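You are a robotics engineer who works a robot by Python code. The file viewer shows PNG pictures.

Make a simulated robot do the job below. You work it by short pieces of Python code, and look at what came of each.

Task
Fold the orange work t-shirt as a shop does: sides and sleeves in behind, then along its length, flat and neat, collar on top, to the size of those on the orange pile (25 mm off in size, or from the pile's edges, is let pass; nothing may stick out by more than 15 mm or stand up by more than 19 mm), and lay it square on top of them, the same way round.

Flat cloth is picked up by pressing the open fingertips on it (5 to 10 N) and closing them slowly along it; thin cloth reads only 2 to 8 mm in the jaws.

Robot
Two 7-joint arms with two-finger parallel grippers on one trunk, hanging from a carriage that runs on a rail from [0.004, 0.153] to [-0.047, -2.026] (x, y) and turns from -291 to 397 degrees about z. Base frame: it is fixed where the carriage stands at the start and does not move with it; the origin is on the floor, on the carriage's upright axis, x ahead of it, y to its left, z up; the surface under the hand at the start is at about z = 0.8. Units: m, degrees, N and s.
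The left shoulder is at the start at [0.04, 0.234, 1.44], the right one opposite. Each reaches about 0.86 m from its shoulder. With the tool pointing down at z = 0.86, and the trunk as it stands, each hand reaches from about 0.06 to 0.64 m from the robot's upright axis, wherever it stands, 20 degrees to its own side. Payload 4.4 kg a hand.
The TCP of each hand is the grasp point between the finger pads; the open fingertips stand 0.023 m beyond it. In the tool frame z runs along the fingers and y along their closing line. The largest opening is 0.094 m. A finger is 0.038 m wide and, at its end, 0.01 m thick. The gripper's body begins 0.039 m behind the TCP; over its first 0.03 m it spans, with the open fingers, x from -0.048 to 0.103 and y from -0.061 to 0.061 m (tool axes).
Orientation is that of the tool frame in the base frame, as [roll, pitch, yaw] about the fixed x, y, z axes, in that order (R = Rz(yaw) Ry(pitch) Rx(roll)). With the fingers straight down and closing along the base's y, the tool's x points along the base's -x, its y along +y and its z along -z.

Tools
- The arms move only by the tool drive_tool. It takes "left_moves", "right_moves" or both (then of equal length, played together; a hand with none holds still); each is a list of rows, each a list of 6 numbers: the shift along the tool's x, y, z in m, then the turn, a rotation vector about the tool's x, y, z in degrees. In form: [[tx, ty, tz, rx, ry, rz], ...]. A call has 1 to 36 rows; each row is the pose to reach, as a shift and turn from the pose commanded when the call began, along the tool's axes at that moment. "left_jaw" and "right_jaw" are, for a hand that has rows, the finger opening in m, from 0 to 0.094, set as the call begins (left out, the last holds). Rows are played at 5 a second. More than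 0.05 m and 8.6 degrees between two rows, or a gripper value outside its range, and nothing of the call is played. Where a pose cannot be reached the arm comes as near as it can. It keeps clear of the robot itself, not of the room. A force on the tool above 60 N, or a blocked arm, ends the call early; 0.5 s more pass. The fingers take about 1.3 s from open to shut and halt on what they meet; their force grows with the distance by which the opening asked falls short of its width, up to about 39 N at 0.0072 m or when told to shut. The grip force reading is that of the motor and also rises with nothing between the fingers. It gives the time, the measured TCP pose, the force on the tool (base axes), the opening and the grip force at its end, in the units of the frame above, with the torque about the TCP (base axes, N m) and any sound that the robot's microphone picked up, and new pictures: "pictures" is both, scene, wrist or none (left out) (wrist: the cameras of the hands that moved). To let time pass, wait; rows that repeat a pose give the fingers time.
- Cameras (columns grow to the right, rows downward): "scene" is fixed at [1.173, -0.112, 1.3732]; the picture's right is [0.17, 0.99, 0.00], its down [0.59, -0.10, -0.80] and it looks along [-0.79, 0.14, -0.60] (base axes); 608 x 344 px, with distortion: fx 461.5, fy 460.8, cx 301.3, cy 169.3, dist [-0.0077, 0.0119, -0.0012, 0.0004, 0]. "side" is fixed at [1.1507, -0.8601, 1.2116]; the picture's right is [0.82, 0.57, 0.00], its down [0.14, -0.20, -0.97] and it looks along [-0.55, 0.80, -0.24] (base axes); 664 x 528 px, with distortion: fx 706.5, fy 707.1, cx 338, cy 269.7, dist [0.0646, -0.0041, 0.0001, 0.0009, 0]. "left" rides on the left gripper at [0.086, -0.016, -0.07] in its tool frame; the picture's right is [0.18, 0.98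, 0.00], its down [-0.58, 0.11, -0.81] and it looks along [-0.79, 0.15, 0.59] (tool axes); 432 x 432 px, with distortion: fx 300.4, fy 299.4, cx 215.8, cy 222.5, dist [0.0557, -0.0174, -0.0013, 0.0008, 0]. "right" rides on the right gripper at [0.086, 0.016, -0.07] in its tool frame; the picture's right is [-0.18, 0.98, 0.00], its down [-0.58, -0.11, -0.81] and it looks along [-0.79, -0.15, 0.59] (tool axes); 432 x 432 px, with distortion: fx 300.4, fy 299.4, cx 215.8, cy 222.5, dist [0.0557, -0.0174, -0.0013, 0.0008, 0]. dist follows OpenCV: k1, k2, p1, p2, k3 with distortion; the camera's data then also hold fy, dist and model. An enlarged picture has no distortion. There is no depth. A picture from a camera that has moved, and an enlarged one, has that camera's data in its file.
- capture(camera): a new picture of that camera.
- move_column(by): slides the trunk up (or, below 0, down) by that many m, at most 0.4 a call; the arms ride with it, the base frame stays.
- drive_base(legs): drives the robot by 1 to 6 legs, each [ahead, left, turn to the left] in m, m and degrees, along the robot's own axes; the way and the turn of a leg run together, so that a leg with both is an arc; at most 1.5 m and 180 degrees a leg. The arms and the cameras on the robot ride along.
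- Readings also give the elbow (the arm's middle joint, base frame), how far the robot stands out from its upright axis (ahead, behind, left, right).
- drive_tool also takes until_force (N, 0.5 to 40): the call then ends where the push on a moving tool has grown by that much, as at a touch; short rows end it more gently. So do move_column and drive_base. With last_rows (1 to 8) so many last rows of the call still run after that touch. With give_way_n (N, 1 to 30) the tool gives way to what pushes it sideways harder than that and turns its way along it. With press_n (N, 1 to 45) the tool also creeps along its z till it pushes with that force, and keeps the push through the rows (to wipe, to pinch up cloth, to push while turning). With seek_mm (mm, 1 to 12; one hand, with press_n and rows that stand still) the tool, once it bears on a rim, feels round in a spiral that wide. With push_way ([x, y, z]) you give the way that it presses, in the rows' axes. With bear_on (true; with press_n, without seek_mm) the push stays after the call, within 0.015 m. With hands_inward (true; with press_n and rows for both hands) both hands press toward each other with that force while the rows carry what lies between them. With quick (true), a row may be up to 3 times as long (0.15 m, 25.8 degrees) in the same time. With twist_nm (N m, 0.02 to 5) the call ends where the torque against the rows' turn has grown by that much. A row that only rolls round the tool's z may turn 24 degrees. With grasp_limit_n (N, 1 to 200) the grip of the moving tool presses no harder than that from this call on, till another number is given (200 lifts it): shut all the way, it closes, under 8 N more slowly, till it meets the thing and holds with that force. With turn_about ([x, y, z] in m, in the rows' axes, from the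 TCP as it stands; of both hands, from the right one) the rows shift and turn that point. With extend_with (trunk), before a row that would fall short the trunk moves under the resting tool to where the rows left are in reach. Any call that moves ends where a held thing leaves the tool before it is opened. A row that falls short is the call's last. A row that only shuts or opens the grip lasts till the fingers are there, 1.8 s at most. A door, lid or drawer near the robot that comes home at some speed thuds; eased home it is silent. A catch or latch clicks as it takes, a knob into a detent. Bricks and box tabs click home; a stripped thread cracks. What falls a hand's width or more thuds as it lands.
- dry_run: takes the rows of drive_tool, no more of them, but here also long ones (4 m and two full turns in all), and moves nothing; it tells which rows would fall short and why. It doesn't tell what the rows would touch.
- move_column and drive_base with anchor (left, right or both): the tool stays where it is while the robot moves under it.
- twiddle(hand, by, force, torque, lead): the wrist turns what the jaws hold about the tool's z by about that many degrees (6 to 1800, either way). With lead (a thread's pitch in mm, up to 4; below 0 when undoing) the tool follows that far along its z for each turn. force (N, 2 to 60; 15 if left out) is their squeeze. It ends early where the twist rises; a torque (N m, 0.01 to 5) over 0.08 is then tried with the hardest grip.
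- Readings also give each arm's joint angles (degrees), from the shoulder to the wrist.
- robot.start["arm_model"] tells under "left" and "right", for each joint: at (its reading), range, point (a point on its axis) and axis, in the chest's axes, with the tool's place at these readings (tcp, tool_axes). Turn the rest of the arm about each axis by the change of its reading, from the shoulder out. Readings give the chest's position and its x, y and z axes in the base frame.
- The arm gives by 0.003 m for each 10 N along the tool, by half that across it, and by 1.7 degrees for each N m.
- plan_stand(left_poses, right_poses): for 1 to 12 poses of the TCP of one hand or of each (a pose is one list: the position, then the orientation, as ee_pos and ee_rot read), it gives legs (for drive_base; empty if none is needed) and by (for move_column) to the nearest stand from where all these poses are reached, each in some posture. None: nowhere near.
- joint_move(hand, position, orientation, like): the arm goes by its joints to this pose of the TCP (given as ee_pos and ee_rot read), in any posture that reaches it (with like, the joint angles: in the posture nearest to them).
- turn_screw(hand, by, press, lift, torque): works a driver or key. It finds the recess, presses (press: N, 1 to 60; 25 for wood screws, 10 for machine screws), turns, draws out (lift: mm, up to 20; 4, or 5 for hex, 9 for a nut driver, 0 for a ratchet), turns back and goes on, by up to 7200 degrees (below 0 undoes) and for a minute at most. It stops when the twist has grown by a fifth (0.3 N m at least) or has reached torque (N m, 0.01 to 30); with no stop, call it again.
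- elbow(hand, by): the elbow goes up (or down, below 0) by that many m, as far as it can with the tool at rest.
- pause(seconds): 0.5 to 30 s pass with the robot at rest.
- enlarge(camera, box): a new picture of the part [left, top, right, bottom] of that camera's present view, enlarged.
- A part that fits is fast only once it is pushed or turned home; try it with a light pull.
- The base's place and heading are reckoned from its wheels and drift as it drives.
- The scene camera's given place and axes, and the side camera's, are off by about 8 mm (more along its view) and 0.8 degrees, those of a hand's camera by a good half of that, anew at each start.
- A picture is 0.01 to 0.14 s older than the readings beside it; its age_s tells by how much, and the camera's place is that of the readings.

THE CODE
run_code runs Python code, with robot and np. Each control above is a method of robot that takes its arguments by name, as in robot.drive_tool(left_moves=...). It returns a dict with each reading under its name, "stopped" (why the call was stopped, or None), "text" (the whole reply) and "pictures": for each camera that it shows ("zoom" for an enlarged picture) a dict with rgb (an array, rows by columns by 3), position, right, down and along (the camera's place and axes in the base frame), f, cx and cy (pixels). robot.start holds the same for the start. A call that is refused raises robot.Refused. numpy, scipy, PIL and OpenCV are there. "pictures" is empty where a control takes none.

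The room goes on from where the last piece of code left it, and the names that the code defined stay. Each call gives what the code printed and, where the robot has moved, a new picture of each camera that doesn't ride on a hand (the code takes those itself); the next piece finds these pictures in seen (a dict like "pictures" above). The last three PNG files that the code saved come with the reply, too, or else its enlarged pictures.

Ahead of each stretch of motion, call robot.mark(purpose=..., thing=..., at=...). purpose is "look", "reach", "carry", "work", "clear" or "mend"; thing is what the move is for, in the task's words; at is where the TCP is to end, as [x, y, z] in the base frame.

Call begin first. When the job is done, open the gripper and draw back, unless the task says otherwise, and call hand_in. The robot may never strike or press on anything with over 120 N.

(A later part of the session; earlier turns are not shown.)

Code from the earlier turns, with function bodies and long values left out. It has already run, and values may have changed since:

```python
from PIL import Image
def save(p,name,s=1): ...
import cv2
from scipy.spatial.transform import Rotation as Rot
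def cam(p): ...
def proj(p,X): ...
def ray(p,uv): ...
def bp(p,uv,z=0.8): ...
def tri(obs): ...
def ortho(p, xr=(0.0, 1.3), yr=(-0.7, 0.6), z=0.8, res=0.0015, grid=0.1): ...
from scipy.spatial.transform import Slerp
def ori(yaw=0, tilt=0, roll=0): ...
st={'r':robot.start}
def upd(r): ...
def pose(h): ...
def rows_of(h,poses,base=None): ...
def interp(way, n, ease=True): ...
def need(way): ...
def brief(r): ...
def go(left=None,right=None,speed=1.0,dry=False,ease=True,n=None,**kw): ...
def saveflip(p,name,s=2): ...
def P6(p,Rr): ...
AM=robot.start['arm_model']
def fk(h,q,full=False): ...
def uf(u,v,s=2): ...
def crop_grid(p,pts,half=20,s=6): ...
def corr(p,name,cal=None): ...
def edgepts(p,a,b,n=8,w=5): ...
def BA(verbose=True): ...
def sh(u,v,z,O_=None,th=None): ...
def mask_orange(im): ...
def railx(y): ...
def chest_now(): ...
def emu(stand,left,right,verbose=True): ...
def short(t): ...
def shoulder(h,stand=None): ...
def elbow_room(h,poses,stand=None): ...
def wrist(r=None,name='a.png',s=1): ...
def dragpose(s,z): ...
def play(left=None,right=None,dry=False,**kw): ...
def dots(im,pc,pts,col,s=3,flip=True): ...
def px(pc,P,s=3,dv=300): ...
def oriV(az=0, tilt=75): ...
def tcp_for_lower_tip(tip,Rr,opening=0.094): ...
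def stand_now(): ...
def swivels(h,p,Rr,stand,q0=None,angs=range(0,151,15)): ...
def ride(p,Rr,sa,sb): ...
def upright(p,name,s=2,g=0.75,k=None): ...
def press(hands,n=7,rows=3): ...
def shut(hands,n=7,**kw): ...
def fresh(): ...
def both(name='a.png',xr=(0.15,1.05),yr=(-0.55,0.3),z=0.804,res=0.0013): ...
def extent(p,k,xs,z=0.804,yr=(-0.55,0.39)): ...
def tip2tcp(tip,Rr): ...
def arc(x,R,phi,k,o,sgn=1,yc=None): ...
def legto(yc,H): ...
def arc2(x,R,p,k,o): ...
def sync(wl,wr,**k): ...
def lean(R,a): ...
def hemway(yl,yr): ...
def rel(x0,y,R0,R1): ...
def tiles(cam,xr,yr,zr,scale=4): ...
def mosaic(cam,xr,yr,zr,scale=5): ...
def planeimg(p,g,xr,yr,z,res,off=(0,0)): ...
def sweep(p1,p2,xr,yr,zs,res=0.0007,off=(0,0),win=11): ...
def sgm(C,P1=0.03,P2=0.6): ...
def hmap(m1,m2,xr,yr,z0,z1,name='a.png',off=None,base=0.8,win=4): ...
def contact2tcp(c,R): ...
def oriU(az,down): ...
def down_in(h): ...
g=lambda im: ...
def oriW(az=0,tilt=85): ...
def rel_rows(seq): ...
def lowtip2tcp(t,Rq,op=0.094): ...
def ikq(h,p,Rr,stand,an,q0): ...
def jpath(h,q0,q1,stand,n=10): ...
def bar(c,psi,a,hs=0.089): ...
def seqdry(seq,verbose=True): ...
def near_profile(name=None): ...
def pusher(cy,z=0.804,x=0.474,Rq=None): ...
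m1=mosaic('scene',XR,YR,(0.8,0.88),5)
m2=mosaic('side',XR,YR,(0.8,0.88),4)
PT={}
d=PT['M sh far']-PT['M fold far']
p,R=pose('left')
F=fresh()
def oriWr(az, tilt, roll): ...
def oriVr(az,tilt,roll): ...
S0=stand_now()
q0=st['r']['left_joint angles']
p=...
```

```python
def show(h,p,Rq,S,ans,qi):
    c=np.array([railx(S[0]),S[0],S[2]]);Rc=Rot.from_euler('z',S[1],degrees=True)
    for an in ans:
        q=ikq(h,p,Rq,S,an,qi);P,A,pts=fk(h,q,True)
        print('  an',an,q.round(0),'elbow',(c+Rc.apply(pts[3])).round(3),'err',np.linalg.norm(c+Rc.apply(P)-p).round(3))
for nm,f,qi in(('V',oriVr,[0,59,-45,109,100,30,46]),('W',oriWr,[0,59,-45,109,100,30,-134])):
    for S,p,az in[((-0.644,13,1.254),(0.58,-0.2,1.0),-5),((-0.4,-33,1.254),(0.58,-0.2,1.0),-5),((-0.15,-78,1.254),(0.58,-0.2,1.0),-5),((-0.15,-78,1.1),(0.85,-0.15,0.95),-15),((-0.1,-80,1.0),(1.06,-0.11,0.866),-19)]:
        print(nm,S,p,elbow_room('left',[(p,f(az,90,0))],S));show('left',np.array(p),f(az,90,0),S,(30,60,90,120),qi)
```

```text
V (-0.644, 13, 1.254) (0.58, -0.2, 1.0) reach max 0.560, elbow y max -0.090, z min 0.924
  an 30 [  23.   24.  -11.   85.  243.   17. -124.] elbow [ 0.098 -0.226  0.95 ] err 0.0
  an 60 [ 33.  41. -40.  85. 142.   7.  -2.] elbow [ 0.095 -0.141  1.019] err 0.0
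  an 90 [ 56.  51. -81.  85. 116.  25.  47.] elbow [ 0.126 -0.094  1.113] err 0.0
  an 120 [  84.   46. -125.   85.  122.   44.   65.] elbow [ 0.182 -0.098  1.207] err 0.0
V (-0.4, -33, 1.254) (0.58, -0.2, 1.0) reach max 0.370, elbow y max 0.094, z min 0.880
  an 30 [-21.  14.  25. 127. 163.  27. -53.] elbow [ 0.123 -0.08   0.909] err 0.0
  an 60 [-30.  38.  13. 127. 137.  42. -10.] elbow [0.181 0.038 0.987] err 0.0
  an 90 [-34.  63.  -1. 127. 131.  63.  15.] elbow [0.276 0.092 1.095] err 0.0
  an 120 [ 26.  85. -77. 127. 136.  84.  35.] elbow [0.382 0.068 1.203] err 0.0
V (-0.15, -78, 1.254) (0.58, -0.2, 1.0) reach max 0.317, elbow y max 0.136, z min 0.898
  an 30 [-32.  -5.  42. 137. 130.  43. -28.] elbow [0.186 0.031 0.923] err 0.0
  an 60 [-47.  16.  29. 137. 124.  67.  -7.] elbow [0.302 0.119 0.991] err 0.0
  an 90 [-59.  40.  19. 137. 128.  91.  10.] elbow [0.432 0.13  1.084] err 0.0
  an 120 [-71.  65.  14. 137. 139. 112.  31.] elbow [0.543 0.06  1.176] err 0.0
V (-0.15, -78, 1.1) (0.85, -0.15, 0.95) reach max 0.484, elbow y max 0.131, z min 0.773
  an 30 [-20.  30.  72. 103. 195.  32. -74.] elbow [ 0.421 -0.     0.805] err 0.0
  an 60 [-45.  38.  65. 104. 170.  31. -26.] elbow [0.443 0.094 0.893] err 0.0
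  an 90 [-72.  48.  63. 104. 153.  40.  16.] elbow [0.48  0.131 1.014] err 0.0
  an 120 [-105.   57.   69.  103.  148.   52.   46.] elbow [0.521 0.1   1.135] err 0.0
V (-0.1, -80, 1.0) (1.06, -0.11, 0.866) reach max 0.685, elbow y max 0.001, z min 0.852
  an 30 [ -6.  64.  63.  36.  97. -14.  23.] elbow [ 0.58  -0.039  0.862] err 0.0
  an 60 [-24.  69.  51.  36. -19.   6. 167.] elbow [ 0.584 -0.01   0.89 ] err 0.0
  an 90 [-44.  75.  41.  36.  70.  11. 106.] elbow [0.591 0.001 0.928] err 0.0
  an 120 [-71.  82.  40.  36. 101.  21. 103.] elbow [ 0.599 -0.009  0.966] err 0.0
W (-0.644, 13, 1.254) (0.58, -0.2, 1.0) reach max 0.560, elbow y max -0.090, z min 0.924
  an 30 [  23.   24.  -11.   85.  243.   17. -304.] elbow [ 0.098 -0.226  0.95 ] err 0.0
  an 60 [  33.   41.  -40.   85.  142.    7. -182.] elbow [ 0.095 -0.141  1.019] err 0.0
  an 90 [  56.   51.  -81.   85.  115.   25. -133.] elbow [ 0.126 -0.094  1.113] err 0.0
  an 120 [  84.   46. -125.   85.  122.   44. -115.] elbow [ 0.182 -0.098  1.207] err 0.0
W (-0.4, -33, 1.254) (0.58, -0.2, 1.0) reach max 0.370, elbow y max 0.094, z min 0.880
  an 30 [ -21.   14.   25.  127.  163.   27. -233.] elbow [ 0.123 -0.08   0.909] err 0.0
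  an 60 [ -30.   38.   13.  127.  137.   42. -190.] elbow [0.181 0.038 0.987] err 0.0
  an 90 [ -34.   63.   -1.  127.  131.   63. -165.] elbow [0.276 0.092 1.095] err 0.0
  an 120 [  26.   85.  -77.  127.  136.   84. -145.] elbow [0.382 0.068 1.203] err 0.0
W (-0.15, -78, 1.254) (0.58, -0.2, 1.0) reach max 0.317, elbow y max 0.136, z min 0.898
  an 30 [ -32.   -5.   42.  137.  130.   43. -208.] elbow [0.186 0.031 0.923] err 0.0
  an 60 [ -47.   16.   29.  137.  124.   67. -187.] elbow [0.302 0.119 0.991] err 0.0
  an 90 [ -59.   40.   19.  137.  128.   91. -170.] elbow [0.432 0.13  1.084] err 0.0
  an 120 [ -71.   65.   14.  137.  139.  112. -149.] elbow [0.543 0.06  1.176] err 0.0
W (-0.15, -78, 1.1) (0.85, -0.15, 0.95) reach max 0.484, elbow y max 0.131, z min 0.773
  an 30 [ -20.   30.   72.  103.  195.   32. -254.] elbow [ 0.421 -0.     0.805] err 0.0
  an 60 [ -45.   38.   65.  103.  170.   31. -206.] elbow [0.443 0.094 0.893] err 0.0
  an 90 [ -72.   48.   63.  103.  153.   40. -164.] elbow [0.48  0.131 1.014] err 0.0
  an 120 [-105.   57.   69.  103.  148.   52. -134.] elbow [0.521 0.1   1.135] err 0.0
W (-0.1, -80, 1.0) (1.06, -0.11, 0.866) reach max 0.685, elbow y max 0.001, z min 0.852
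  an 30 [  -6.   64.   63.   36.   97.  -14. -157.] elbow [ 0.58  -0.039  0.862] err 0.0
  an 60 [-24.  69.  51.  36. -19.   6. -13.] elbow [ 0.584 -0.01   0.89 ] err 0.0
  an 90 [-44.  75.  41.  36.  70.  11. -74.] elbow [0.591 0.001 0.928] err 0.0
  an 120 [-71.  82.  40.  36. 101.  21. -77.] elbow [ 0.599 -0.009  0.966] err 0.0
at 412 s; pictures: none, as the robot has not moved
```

```python
pl,Rl=pose('left');pr,Rr_=pose('right')
RG=oriVr(-3.5,84,7)
sl=Slerp([0,1],Rot.concatenate([Rl,RG]))
wlA=[((0.463,-0.018,0.865),Rl),((0.42,-0.02,0.95),sl(0.2)),((0.31,-0.13,0.97),sl(0.65)),((0.255,-0.228,0.92),RG)]
RF=oriV(86.5,90)
sr=Slerp([0,1],Rot.concatenate([Rr_,RF]))
wrA=[((0.505,-0.515,0.97),sr(0.06)),((0.49,-0.515,0.94),sr(0.28)),((0.46,-0.505,0.875),sr(0.72)),((0.447,-0.475,0.842),RF)]
LA=interp([(pl,Rl)]+[(np.array(p),R) for p,R in wlA],22);RA=interp([(pr,Rr_)]+[(np.array(p),R) for p,R in wrA],22)
print(elbow_room('left',LA),elbow_room('right',RA))
play(LA,RA,dry=True)
show('right',np.array((0.45,-0.41,0.842)),RF,stand_now(),(20,50,80,110),st['r']['right_joint angles'])
```

```text
reach max 0.669, elbow y max -0.031, z min 0.878 reach max 0.592, elbow y max -0.516, z min 0.891
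every row is in reach
  an 20 [  22.    1.  -42.   66.  115.  -37. -193.] elbow [ 0.23  -0.812  0.915] err 0.0
  an 50 [ 34.   9. -69.  66. -18.  25. -38.] elbow [ 0.299 -0.846  0.951] err 0.0
  an 80 [ 50.  11. -97.  66.  41.  29. -76.] elbow [ 0.361 -0.842  1.008] err 0.0
  an 110 [  64.    6. -126.   66.   77.   44.  -91.] elbow [ 0.4   -0.801  1.072] err 0.0
at 412 s; pictures: scene, side
```

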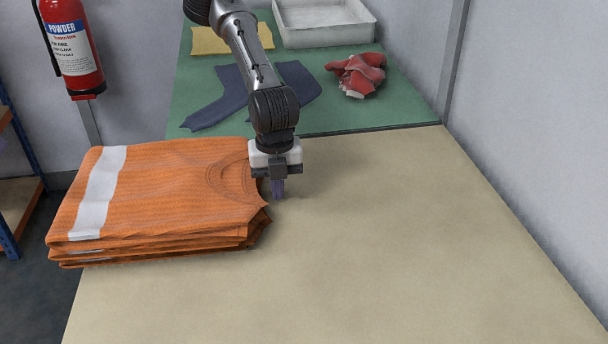

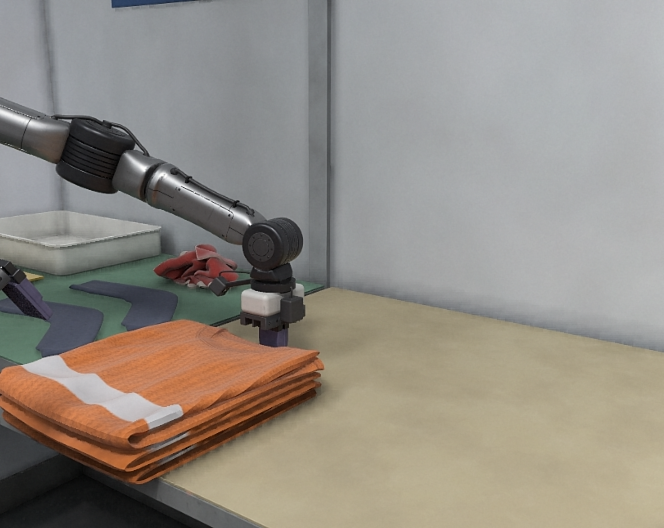

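```python
robot.mark(purpose='reach',thing='orange pile',at=[0.345,-0.24,0.874])
r=play(LA,RA,pictures='wrist')
W=wrist(r,'b.png',1.5)
```

```text
stopped: None t 420.0
left [0.2557, -0.2285, 0.9199] [-96.0, -7.1, -93.4] F [0.6, -1.8, 3.0] open 0.0 grip 30.7 q [-30.4, 13.3, 19.9, 123.2, 85.7, -28.8, 32.9] elb [-0.204, -0.349, 0.927]
right [0.4467, -0.4761, 0.8423] [-90.3, 0.1, -3.3] F [0.2, -1.0, 3.1] open 0.094 grip 0.1 q [61.5, 17.0, -120.0, 75.8, 68.8, 40.6, -91.9] elb [0.402, -0.875, 1.066]
base [-0.0141, -0.6423, 12.7] chest [-0.0144, -0.6446, 1.2544]
at 420 s; pictures: scene, side, b.png
```

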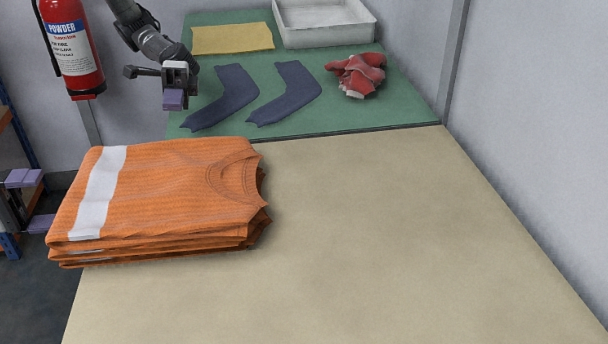

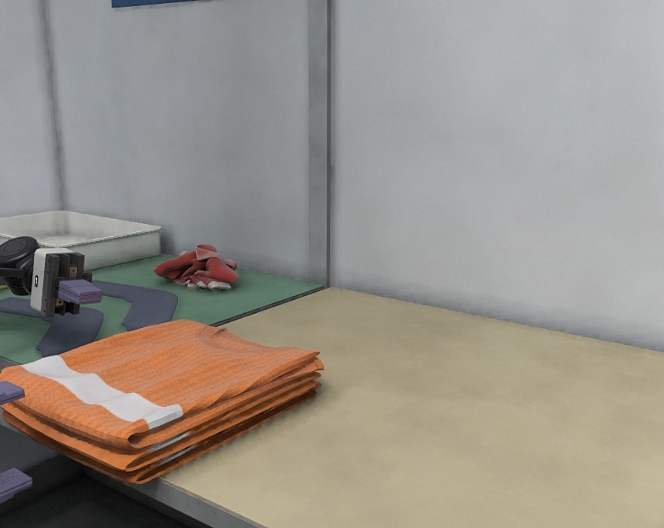

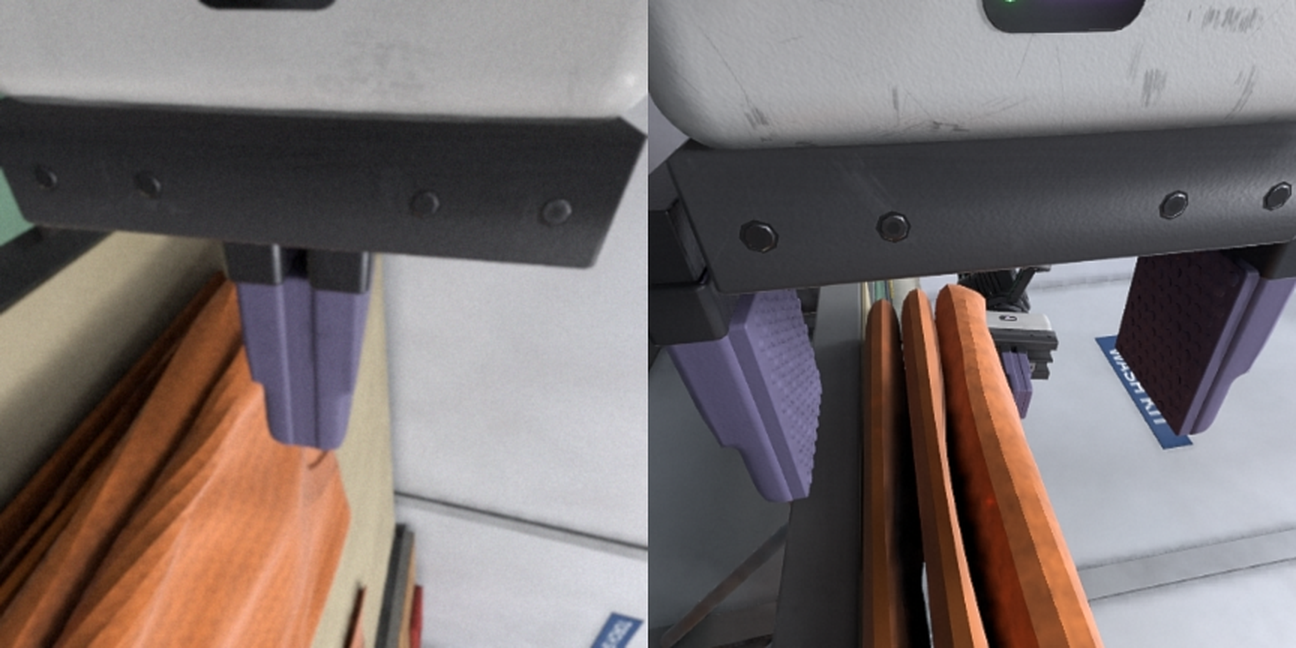

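```python
def overlay(p,lines,s=3,rot=None,gam=True):
    im=cv2.resize(g(p['rgb']) if gam else p['rgb'],None,fx=s,fy=s,interpolation=cv2.INTER_CUBIC)
    for a,b,c in lines:
        X=np.linspace(a,b,40);uv=proj(p,X);uv=uv[uv[:,0]>-5000]
        for u in uv: cv2.circle(im,tuple(((u+0.5)*s).astype(int)),1,c,-1)
    return np.ascontiguousarray(np.rot90(im,rot)) if rot else im
pR=W[1]
L=[((0.26,-0.376,0.8),(0.55,-0.381,0.8),(0,255,0)),((0.315,-0.400,0.809),(0.589,-0.417,0.809),(0,255,255)),((0.313,-0.411,0.828),(0.587,-0.428,0.828),(0,0,255)),((0.315,-0.400,0.80),(0.315,-0.400,0.87),(255,255,0))]
Image.fromarray(overlay(pR,L,3,-1)).save('a.png')
pL=W[0]
L2=[((0.315,-0.400,0.8),(0.337,-0.05,0.8),(0,255,0)),((0.313,-0.411,0.837),(0.335,-0.06,0.837),(0,0,255))]
Image.fromarray(overlay(pL,L2,2,-1)).save('b.png')
```

```text
at 420 s; pictures: a.png, b.png
```

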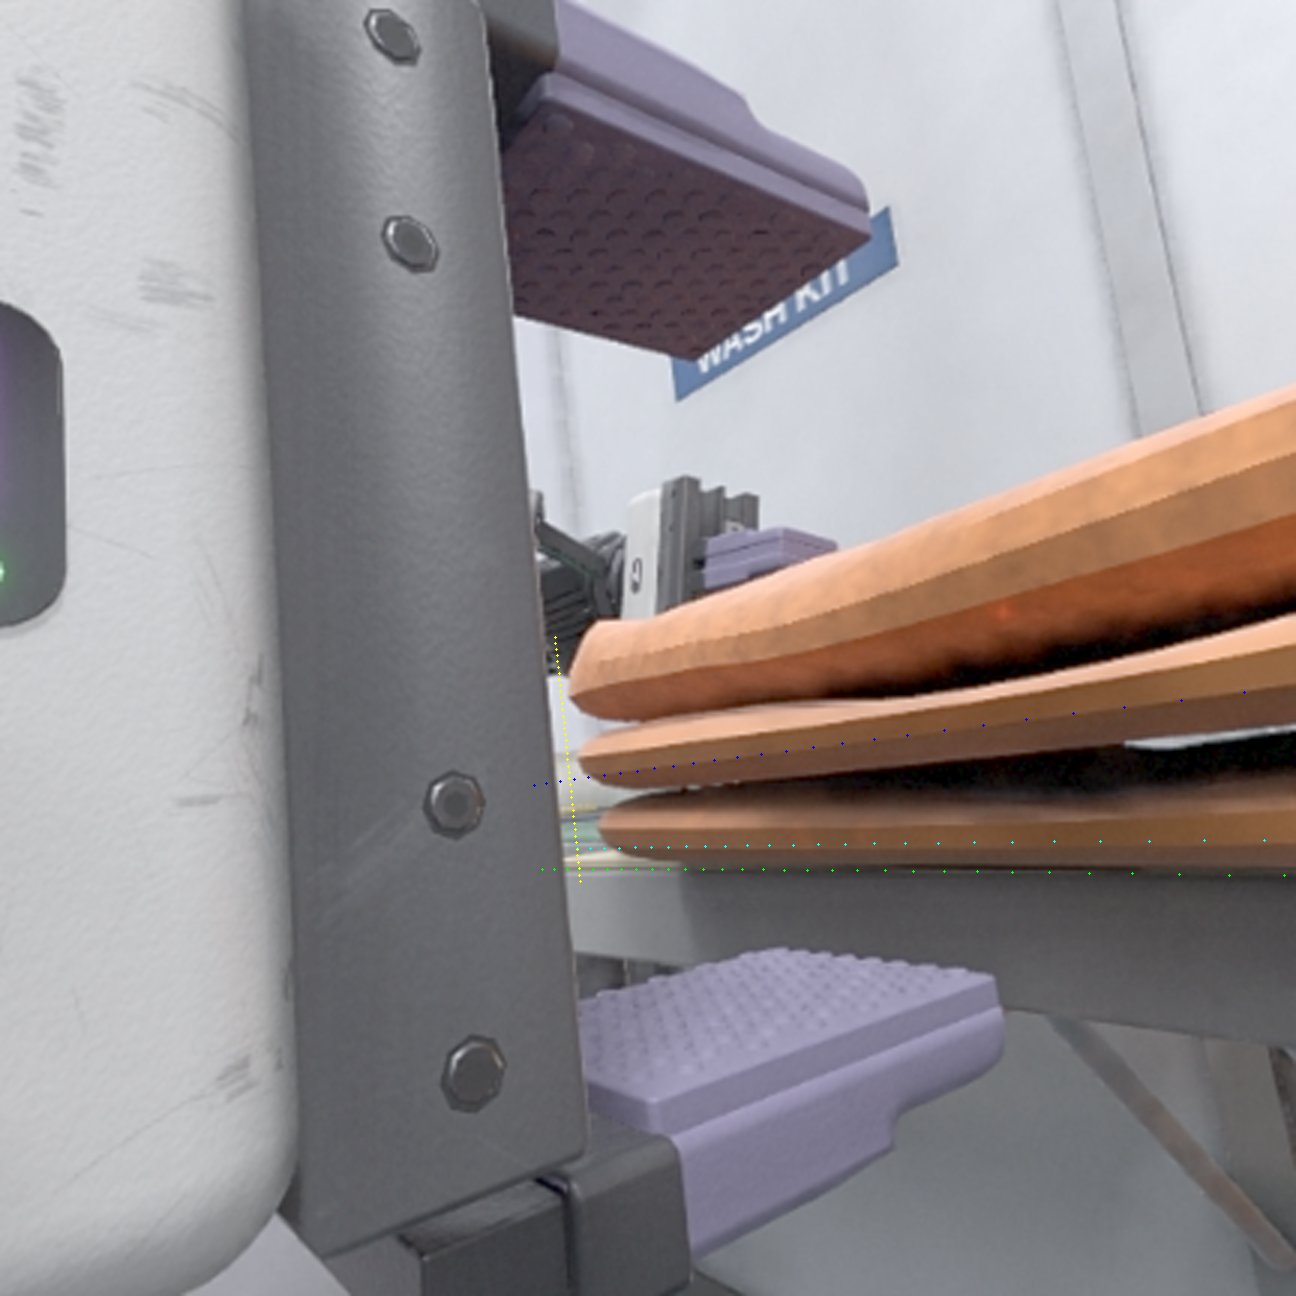

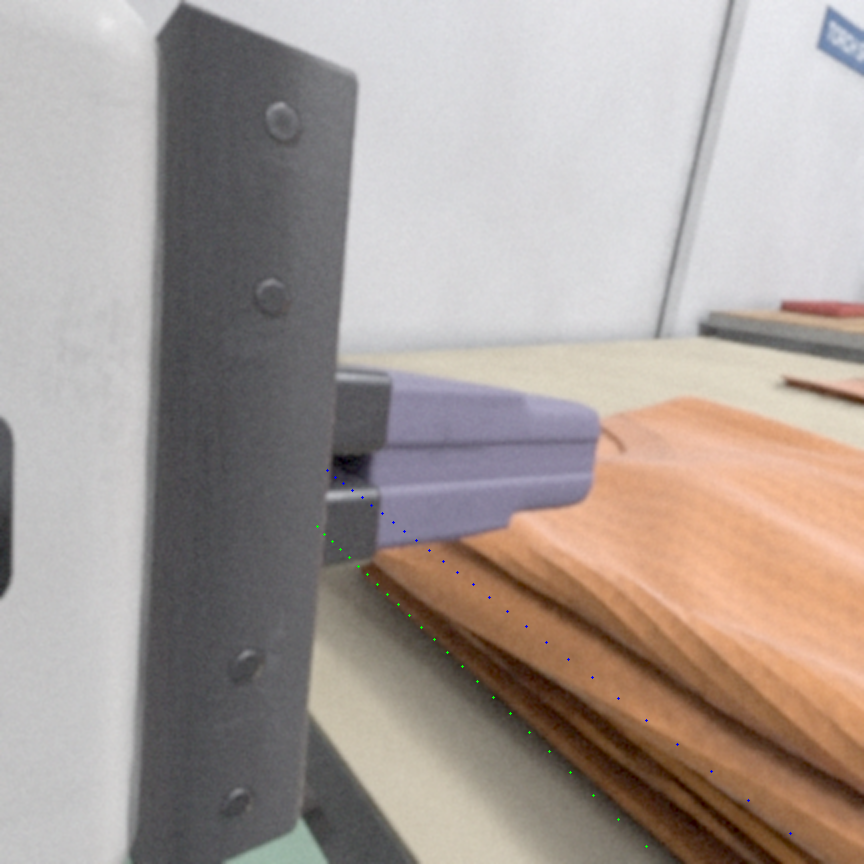

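```python
pl,Rl=pose('left');pr,Rr_=pose('right')
def rtip(y,z,tilt):
    Rq=oriV(86.5,tilt);x=0.4525+(y+0.386)*np.tan(np.radians(3.5))
    up=Rq.apply([0,1,0]);up*=np.sign(up[2])
    return (np.array([x,y,z])-Rq.apply([0,0,0.023])+0.047*up,Rq)
inn=interp([(pr,Rr_),rtip(-0.386,0.795,90)],6)
up_=[]
for u in np.arange(1,11)/10:
    e=(1-np.cos(np.pi*u))/2;h=-0.005+0.070*e
    up_.append(rtip(-0.386+0.331-np.sqrt(0.331**2-max(h,0)**2),0.8+h,90-7*e))
RB=inn+[inn[-1]]+up_
LB=interp([(pl,Rl),(np.array((0.268,-0.236,0.885)),RG)],len(RB))
print(RB[6][0],RB[-1][0])
if play(LB,RB,dry=True):
    robot.mark(purpose='work',thing='orange pile',at=[float(v) for v in RB[-1][0]])
    r=play(LB,RB,left_jaw=0.094,pictures='wrist')
    W=wrist(r,'b.png',1.5)
    Image.fromarray(np.hstack([overlay(W[0],[],2,-1),overlay(W[1],[],2,-1)])).save('b.png')
```

```text
[ 0.45109588 -0.4089571   0.842     ] [ 0.45185022 -0.39662389  0.91445266]
every row is in reach
stopped: None t 423.7
left [0.2678, -0.2364, 0.8852] [-96.0, -7.0, -93.4] F [0.3, -1.0, 2.8] open 0.094 grip 0.1 q [-28.2, 11.1, 17.5, 117.4, 90.4, -28.4, 23.5] elb [-0.19, -0.361, 0.918]
right [0.4514, -0.3967, 0.9141] [-96.8, 0.0, -3.6] F [1.0, -0.6, 0.1] open 0.094 grip 0.1 q [66.5, 12.6, -111.2, 80.9, 81.3, 21.6, -101.1] elb [0.417, -0.84, 1.096]
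base [-0.0141, -0.6423, 12.7] chest [-0.0145, -0.6446, 1.2542]
at 424 s; pictures: scene, side, b.png
```

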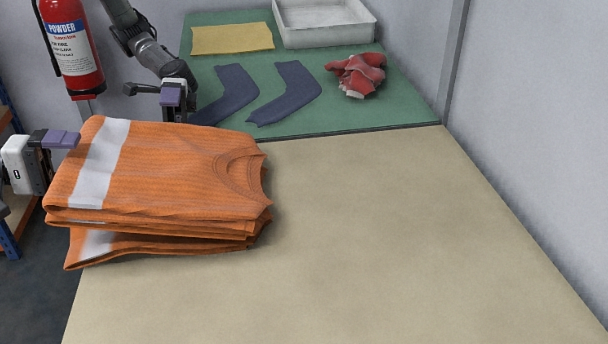

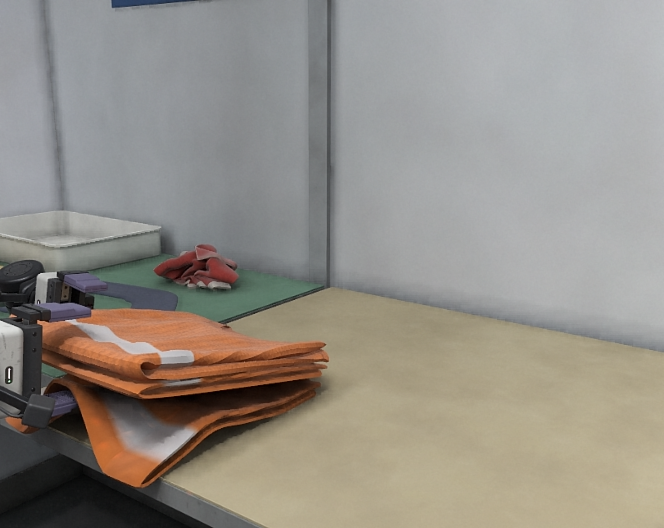

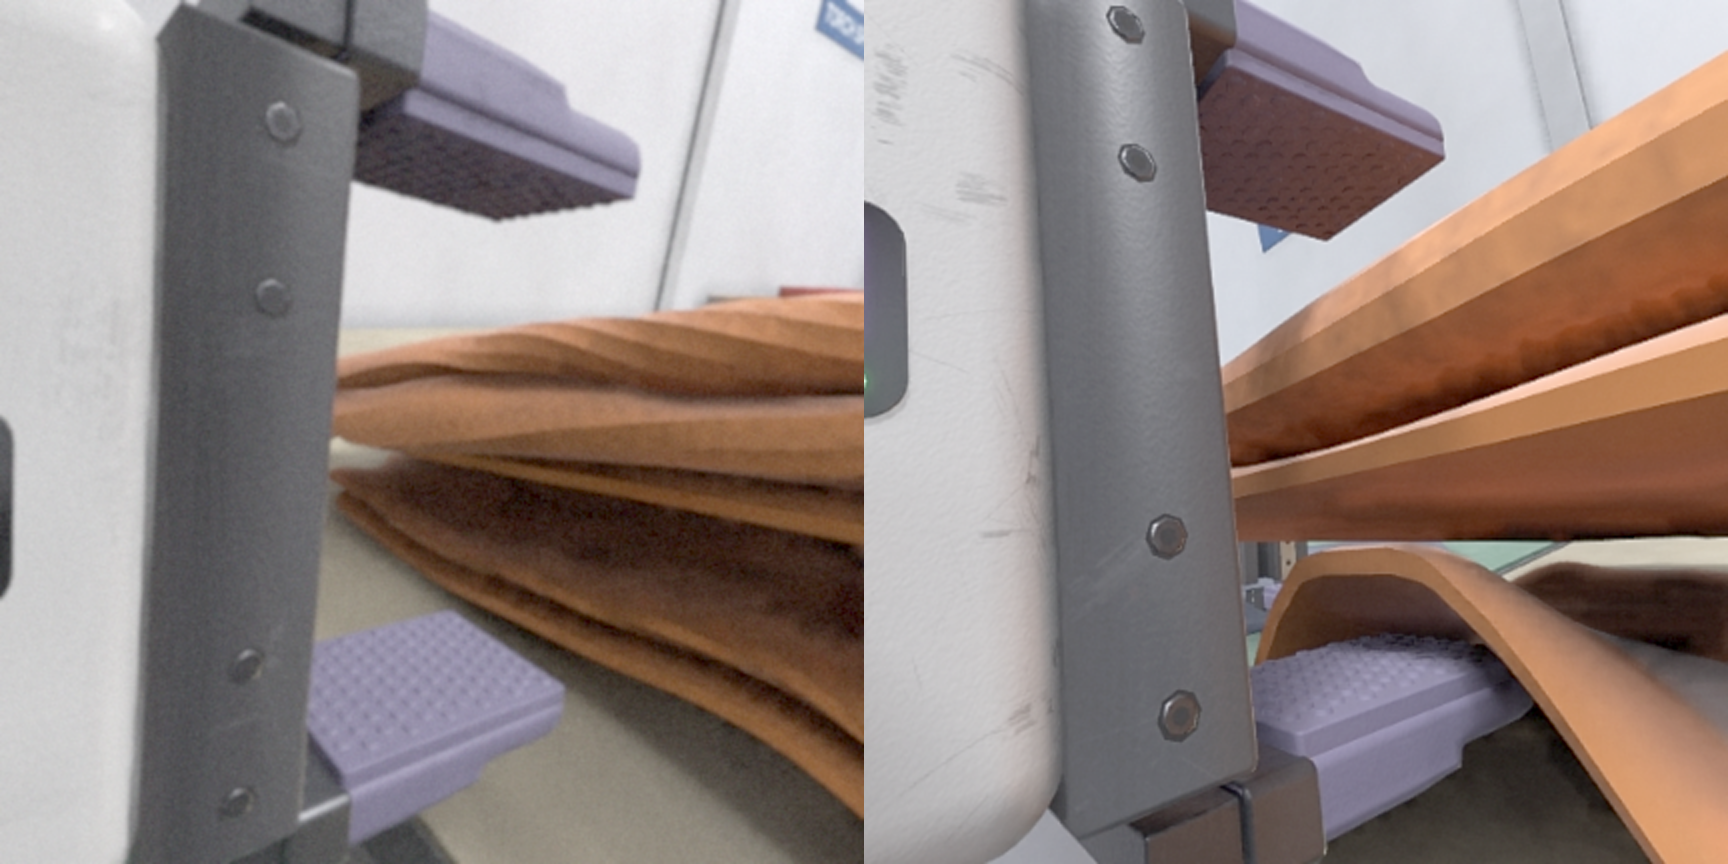

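```python
def slabpts(al,dz,ds=0,th=86.5,piv=(0.473,-0.055,0.8)):
    Rq=Rot.from_euler('z',th-90,degrees=True)*Rot.from_euler('x',-al,degrees=True)
    return [np.array(piv)+Rq.apply([sx*0.137,-s-ds,dz]) for sx,s in((-1,0),(-1,0.355),(1,0.355),(1,0))]
def box(P,c): return [(P[i],P[(i+1)%4],c) for i in range(4)]
L=box(slabpts(11.3,0),(0,255,0))+box(slabpts(11.3,0.0187,0.011),(0,255,255))+box(slabpts(11.3,0.0374,0.011),(0,0,255))
print(np.array(slabpts(11.3,0)).round(3))
F=fresh()
Image.fromarray(overlay(W[0],L,2.5,-1)).save('b.png')
a=overlay(corr(F['scene'],'scene'),L,3)[250:900,0:950];b=overlay(corr(F['side'],'side'),L,2.5)[650:1300,0:900]
Image.fromarray(np.hstack([a,b])).save('a.png')
```

```text
[[ 0.336 -0.047  0.8  ]
 [ 0.315 -0.394  0.87 ]
 [ 0.588 -0.411  0.87 ]
 [ 0.61  -0.063  0.8  ]]
at 424 s; pictures: b.png, a.png
```

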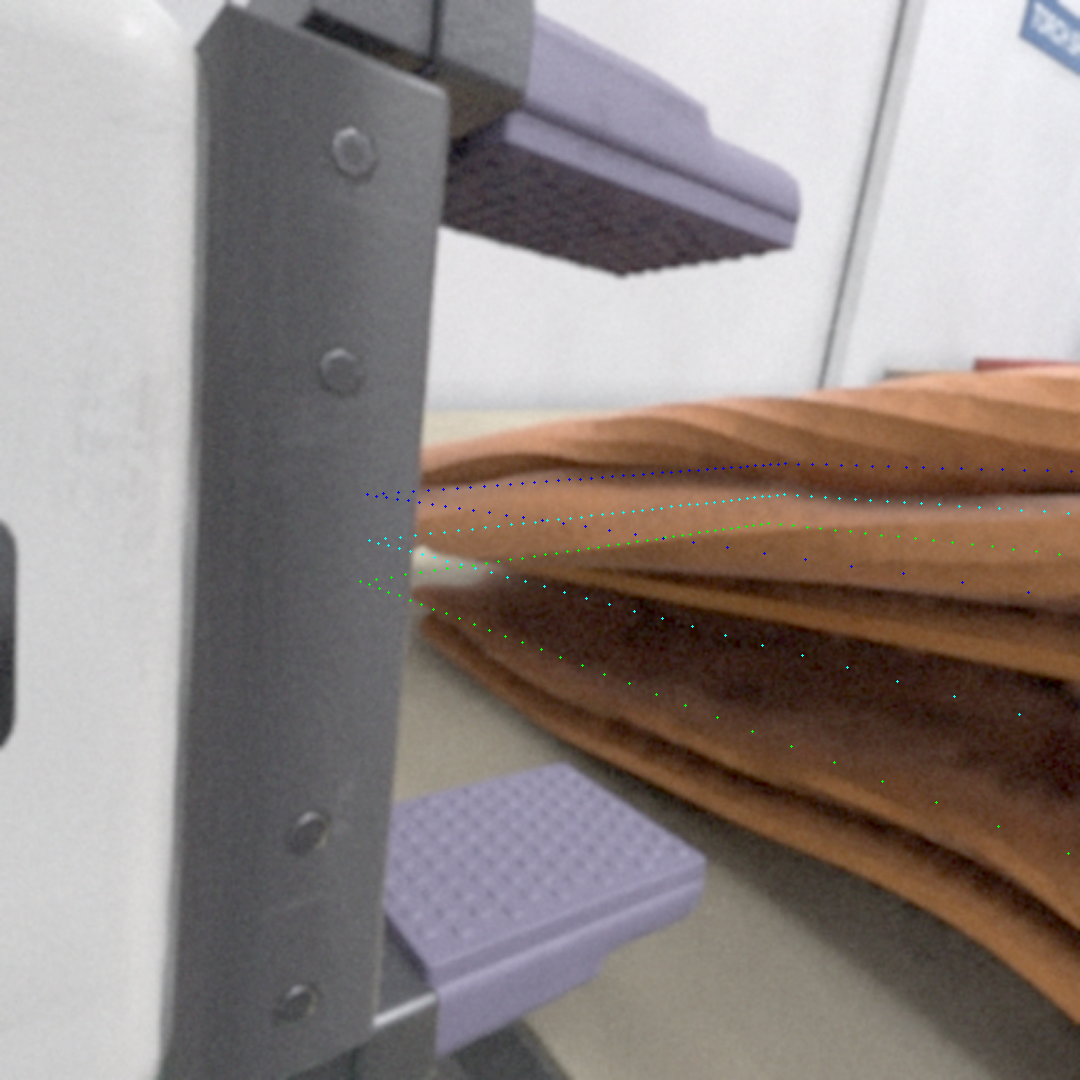

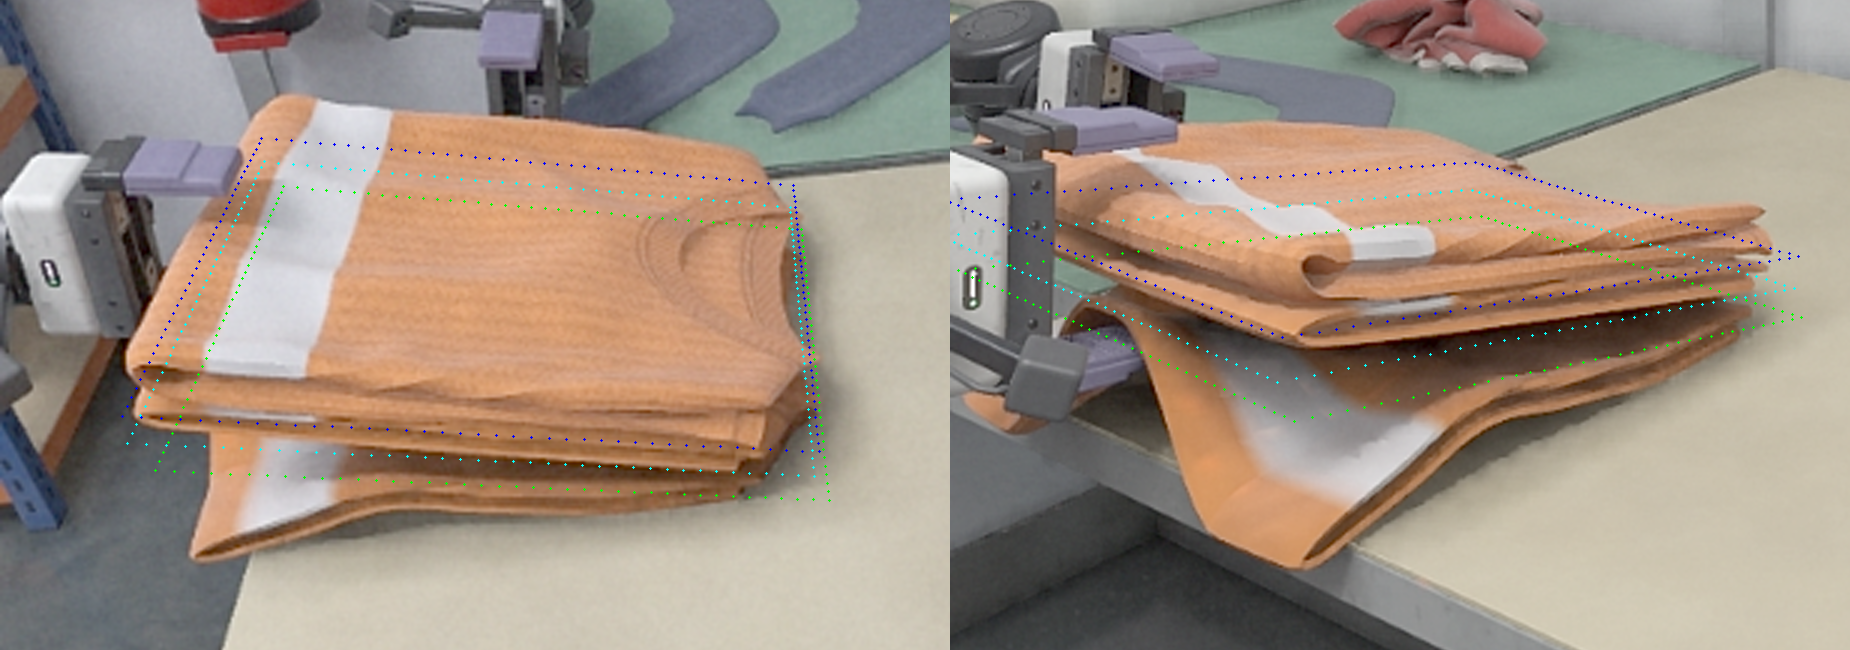

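```python
im=W[0]['rgb'];mk=mask_orange(im)
for y in(-0.22,-0.24,-0.26):
  for x in(0.335,0.35,0.37):
    zs=np.arange(0.86,0.94,0.001);uv=proj(W[0],np.c_[np.full(len(zs),x),np.full(len(zs),y),zs]).round().astype(int)
    ok=(uv[:,0]>=0)&(uv[:,0]<432)&(uv[:,1]>=0)&(uv[:,1]<432);m=np.zeros(len(zs),bool);m[ok]=mk[uv[ok,1],uv[ok,0]]
    print(x,y,'top <=',zs[m].max().round(3) if m.any() else None,end='; ')
  print()
```

```text
0.335 -0.22 top <= 0.904; 0.35 -0.22 top <= 0.903; 0.37 -0.22 top <= 0.905; 
0.335 -0.24 top <= 0.908; 0.35 -0.24 top <= 0.909; 0.37 -0.24 top <= 0.912; 
0.335 -0.26 top <= 0.914; 0.35 -0.26 top <= 0.916; 0.37 -0.26 top <= 0.916;
at 424 s; pictures: none, as the robot has not moved
```

```python
RG=oriVr(-3.5,84.5,8.5)
robot.mark(purpose='reach',thing='orange pile',at=[0.346,-0.241,0.878])
r=go(left=[((0.29,-0.2376,0.880),RG),((0.346,-0.241,0.878),RG)],n=7,pictures='wrist')
W=wrist(r,'b.png',1.5)
Image.fromarray(np.hstack([overlay(W[0],[],2,-1),overlay(W[1],[],2,-1)])).save('b.png')
```

```text
stopped: None t 425.6
left [0.3453, -0.241, 0.8778] [-95.9, -8.2, -93.3] F [-0.5, -0.6, 3.1] open 0.094 grip 0.0 q [-16.7, 11.2, 11.6, 110.0, 79.6, -26.5, 32.5] elb [-0.12, -0.348, 0.895]
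right [0.4522, -0.3972, 0.914] [-96.9, -0.1, -3.7] F [2.4, -1.6, 1.7] open 0.094 grip 0.1 q [66.4, 12.7, -111.0, 81.0, 81.5, 21.4, -101.5] elb [0.417, -0.841, 1.095]
base [-0.0141, -0.6423, 12.7] chest [-0.0144, -0.6446, 1.2542]
at 426 s; pictures: scene, side, b.png
```

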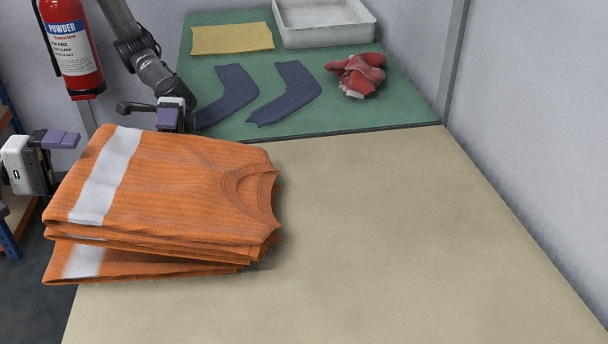

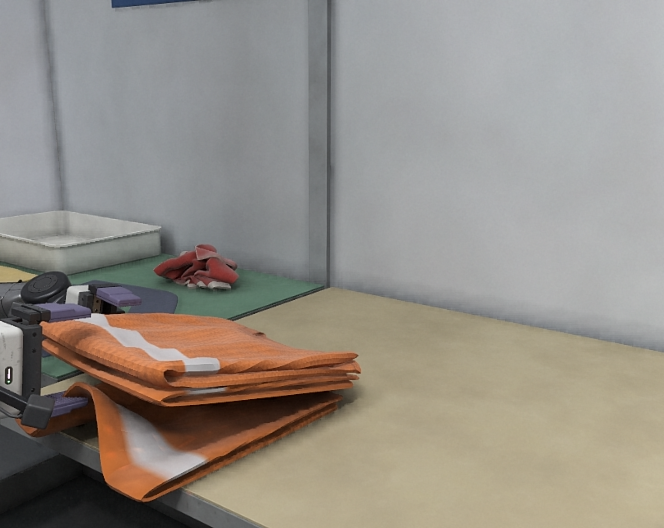

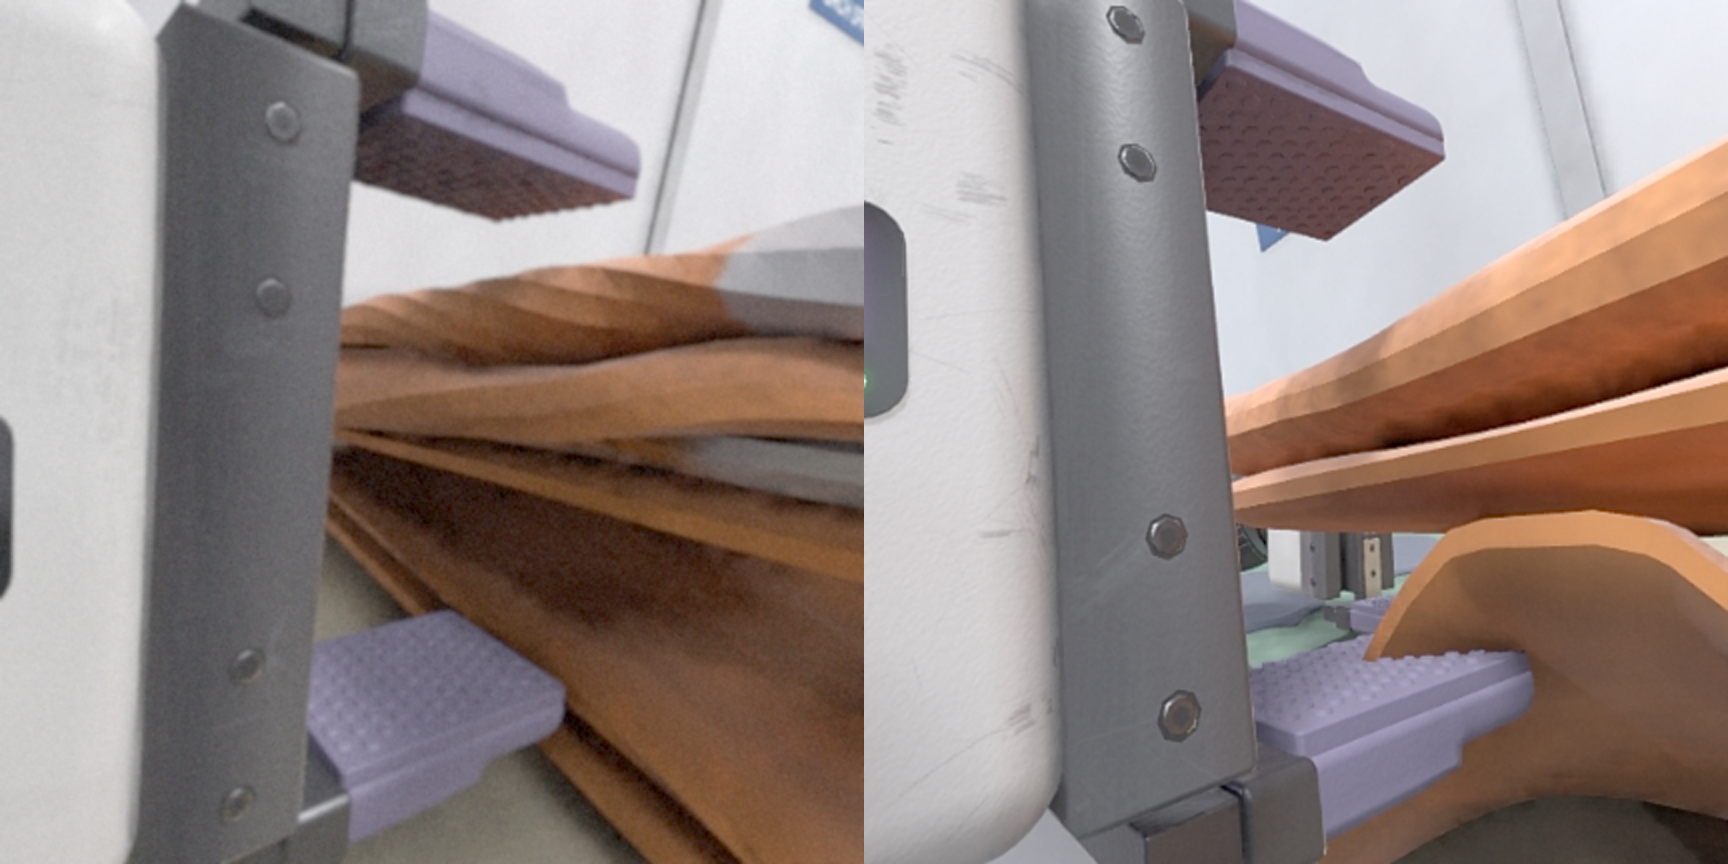

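```python
print(st['r']['text'][:1500])
F=fresh()
zs_=robot.enlarge(camera='side',box=[0,260,400,520])['pictures']['zoom']
zc_=robot.enlarge(camera='scene',box=[0,90,320,300])['pictures']['zoom']
print(zs_['rgb'].shape,zc_['rgb'].shape)
Image.fromarray(g(zs_['rgb'])).resize((zs_['rgb'].shape[1]*2,zs_['rgb'].shape[0]*2),Image.LANCZOS).save('a.png')
Image.fromarray(g(zc_['rgb'])).resize((zc_['rgb'].shape[1]*2,zc_['rgb'].shape[0]*2),Image.LANCZOS).save('b.png')
def fingerlines(h,op=None):
    p,Rq=pose(h);op=st['r'][h+'_opening'] if op is None else op;out=[]
    for s in(-1,1):
        c=[p+Rq.apply([a,s*op/2,b]) for a,b in((-0.019,-0.03),(-0.019,0.023),(0.019,0.023),(0.019,-0.03))]
        out+=[(c[i],c[i+1],(255,0,255)) for i in range(3)]
    return out
L=box(slabpts(11.3,0,0,90,(0.515,-0.058,0.8)),(0,255,0))+box(slabpts(11.3,0.0187,0.011,90,(0.515,-0.058,0.8)),(0,255,255))+box(slabpts(11.3,0.0374,0.011,90,(0.515,-0.058,0.8)),(0,0,255))
Image.fromarray(np.hstack([overlay(W[0],L+fingerlines('left'),2.2,-1),overlay(W[1],L+fingerlines('right')+fingerlines('left'),2.2,-1)])).save('c.png')
```

```text
time_s: 425.6
left_ee_pos: [0.3453, -0.241, 0.8778]
left_ee_rot: [-95.9, -8.2, -93.3]
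left_ft_force: [-0.5, -0.6, 3.1]
left_torque: [0.42, 0.27, 0.15]
left_opening: 0.094
left_grasp_force: 0.0
left_joint angles: [-16.7, 11.2, 11.6, 110.0, 79.6, -26.5, 32.5]
left_elbow: [-0.12, -0.348, 0.895]
right_ee_pos: [0.4522, -0.3972, 0.914]
right_ee_rot: [-96.9, -0.1, -3.7]
right_ft_force: [2.4, -1.6, 1.7]
right_torque: [-0.12, 0.22, 0.22]
right_opening: 0.094
right_grasp_force: 0.1
right_joint angles: [66.4, 12.7, -111.0, 81.0, 81.5, 21.4, -101.5]
right_elbow: [0.417, -0.841, 1.095]
left joints allow a turn about the tool's z of: [360.0, -150.0]
trunk travel left (down, up): [-0.391, 0.379]
robot x, y, heading: [-0.0141, -0.6423, 12.7]
stands out: [0.6, 0.1, 0.42, 0.37]
chest position: [-0.0144, -0.6446, 1.2542]
chest axes: [[0.9742, 0.2256, 0.0001], [-0.2256, 0.9742, 0.0], [-0.0001, 0.0, 1.0]]
stops so far: 1
(524, 664, 3) (346, 608, 3)
at 426 s; pictures: a.png, b.png, c.png
```

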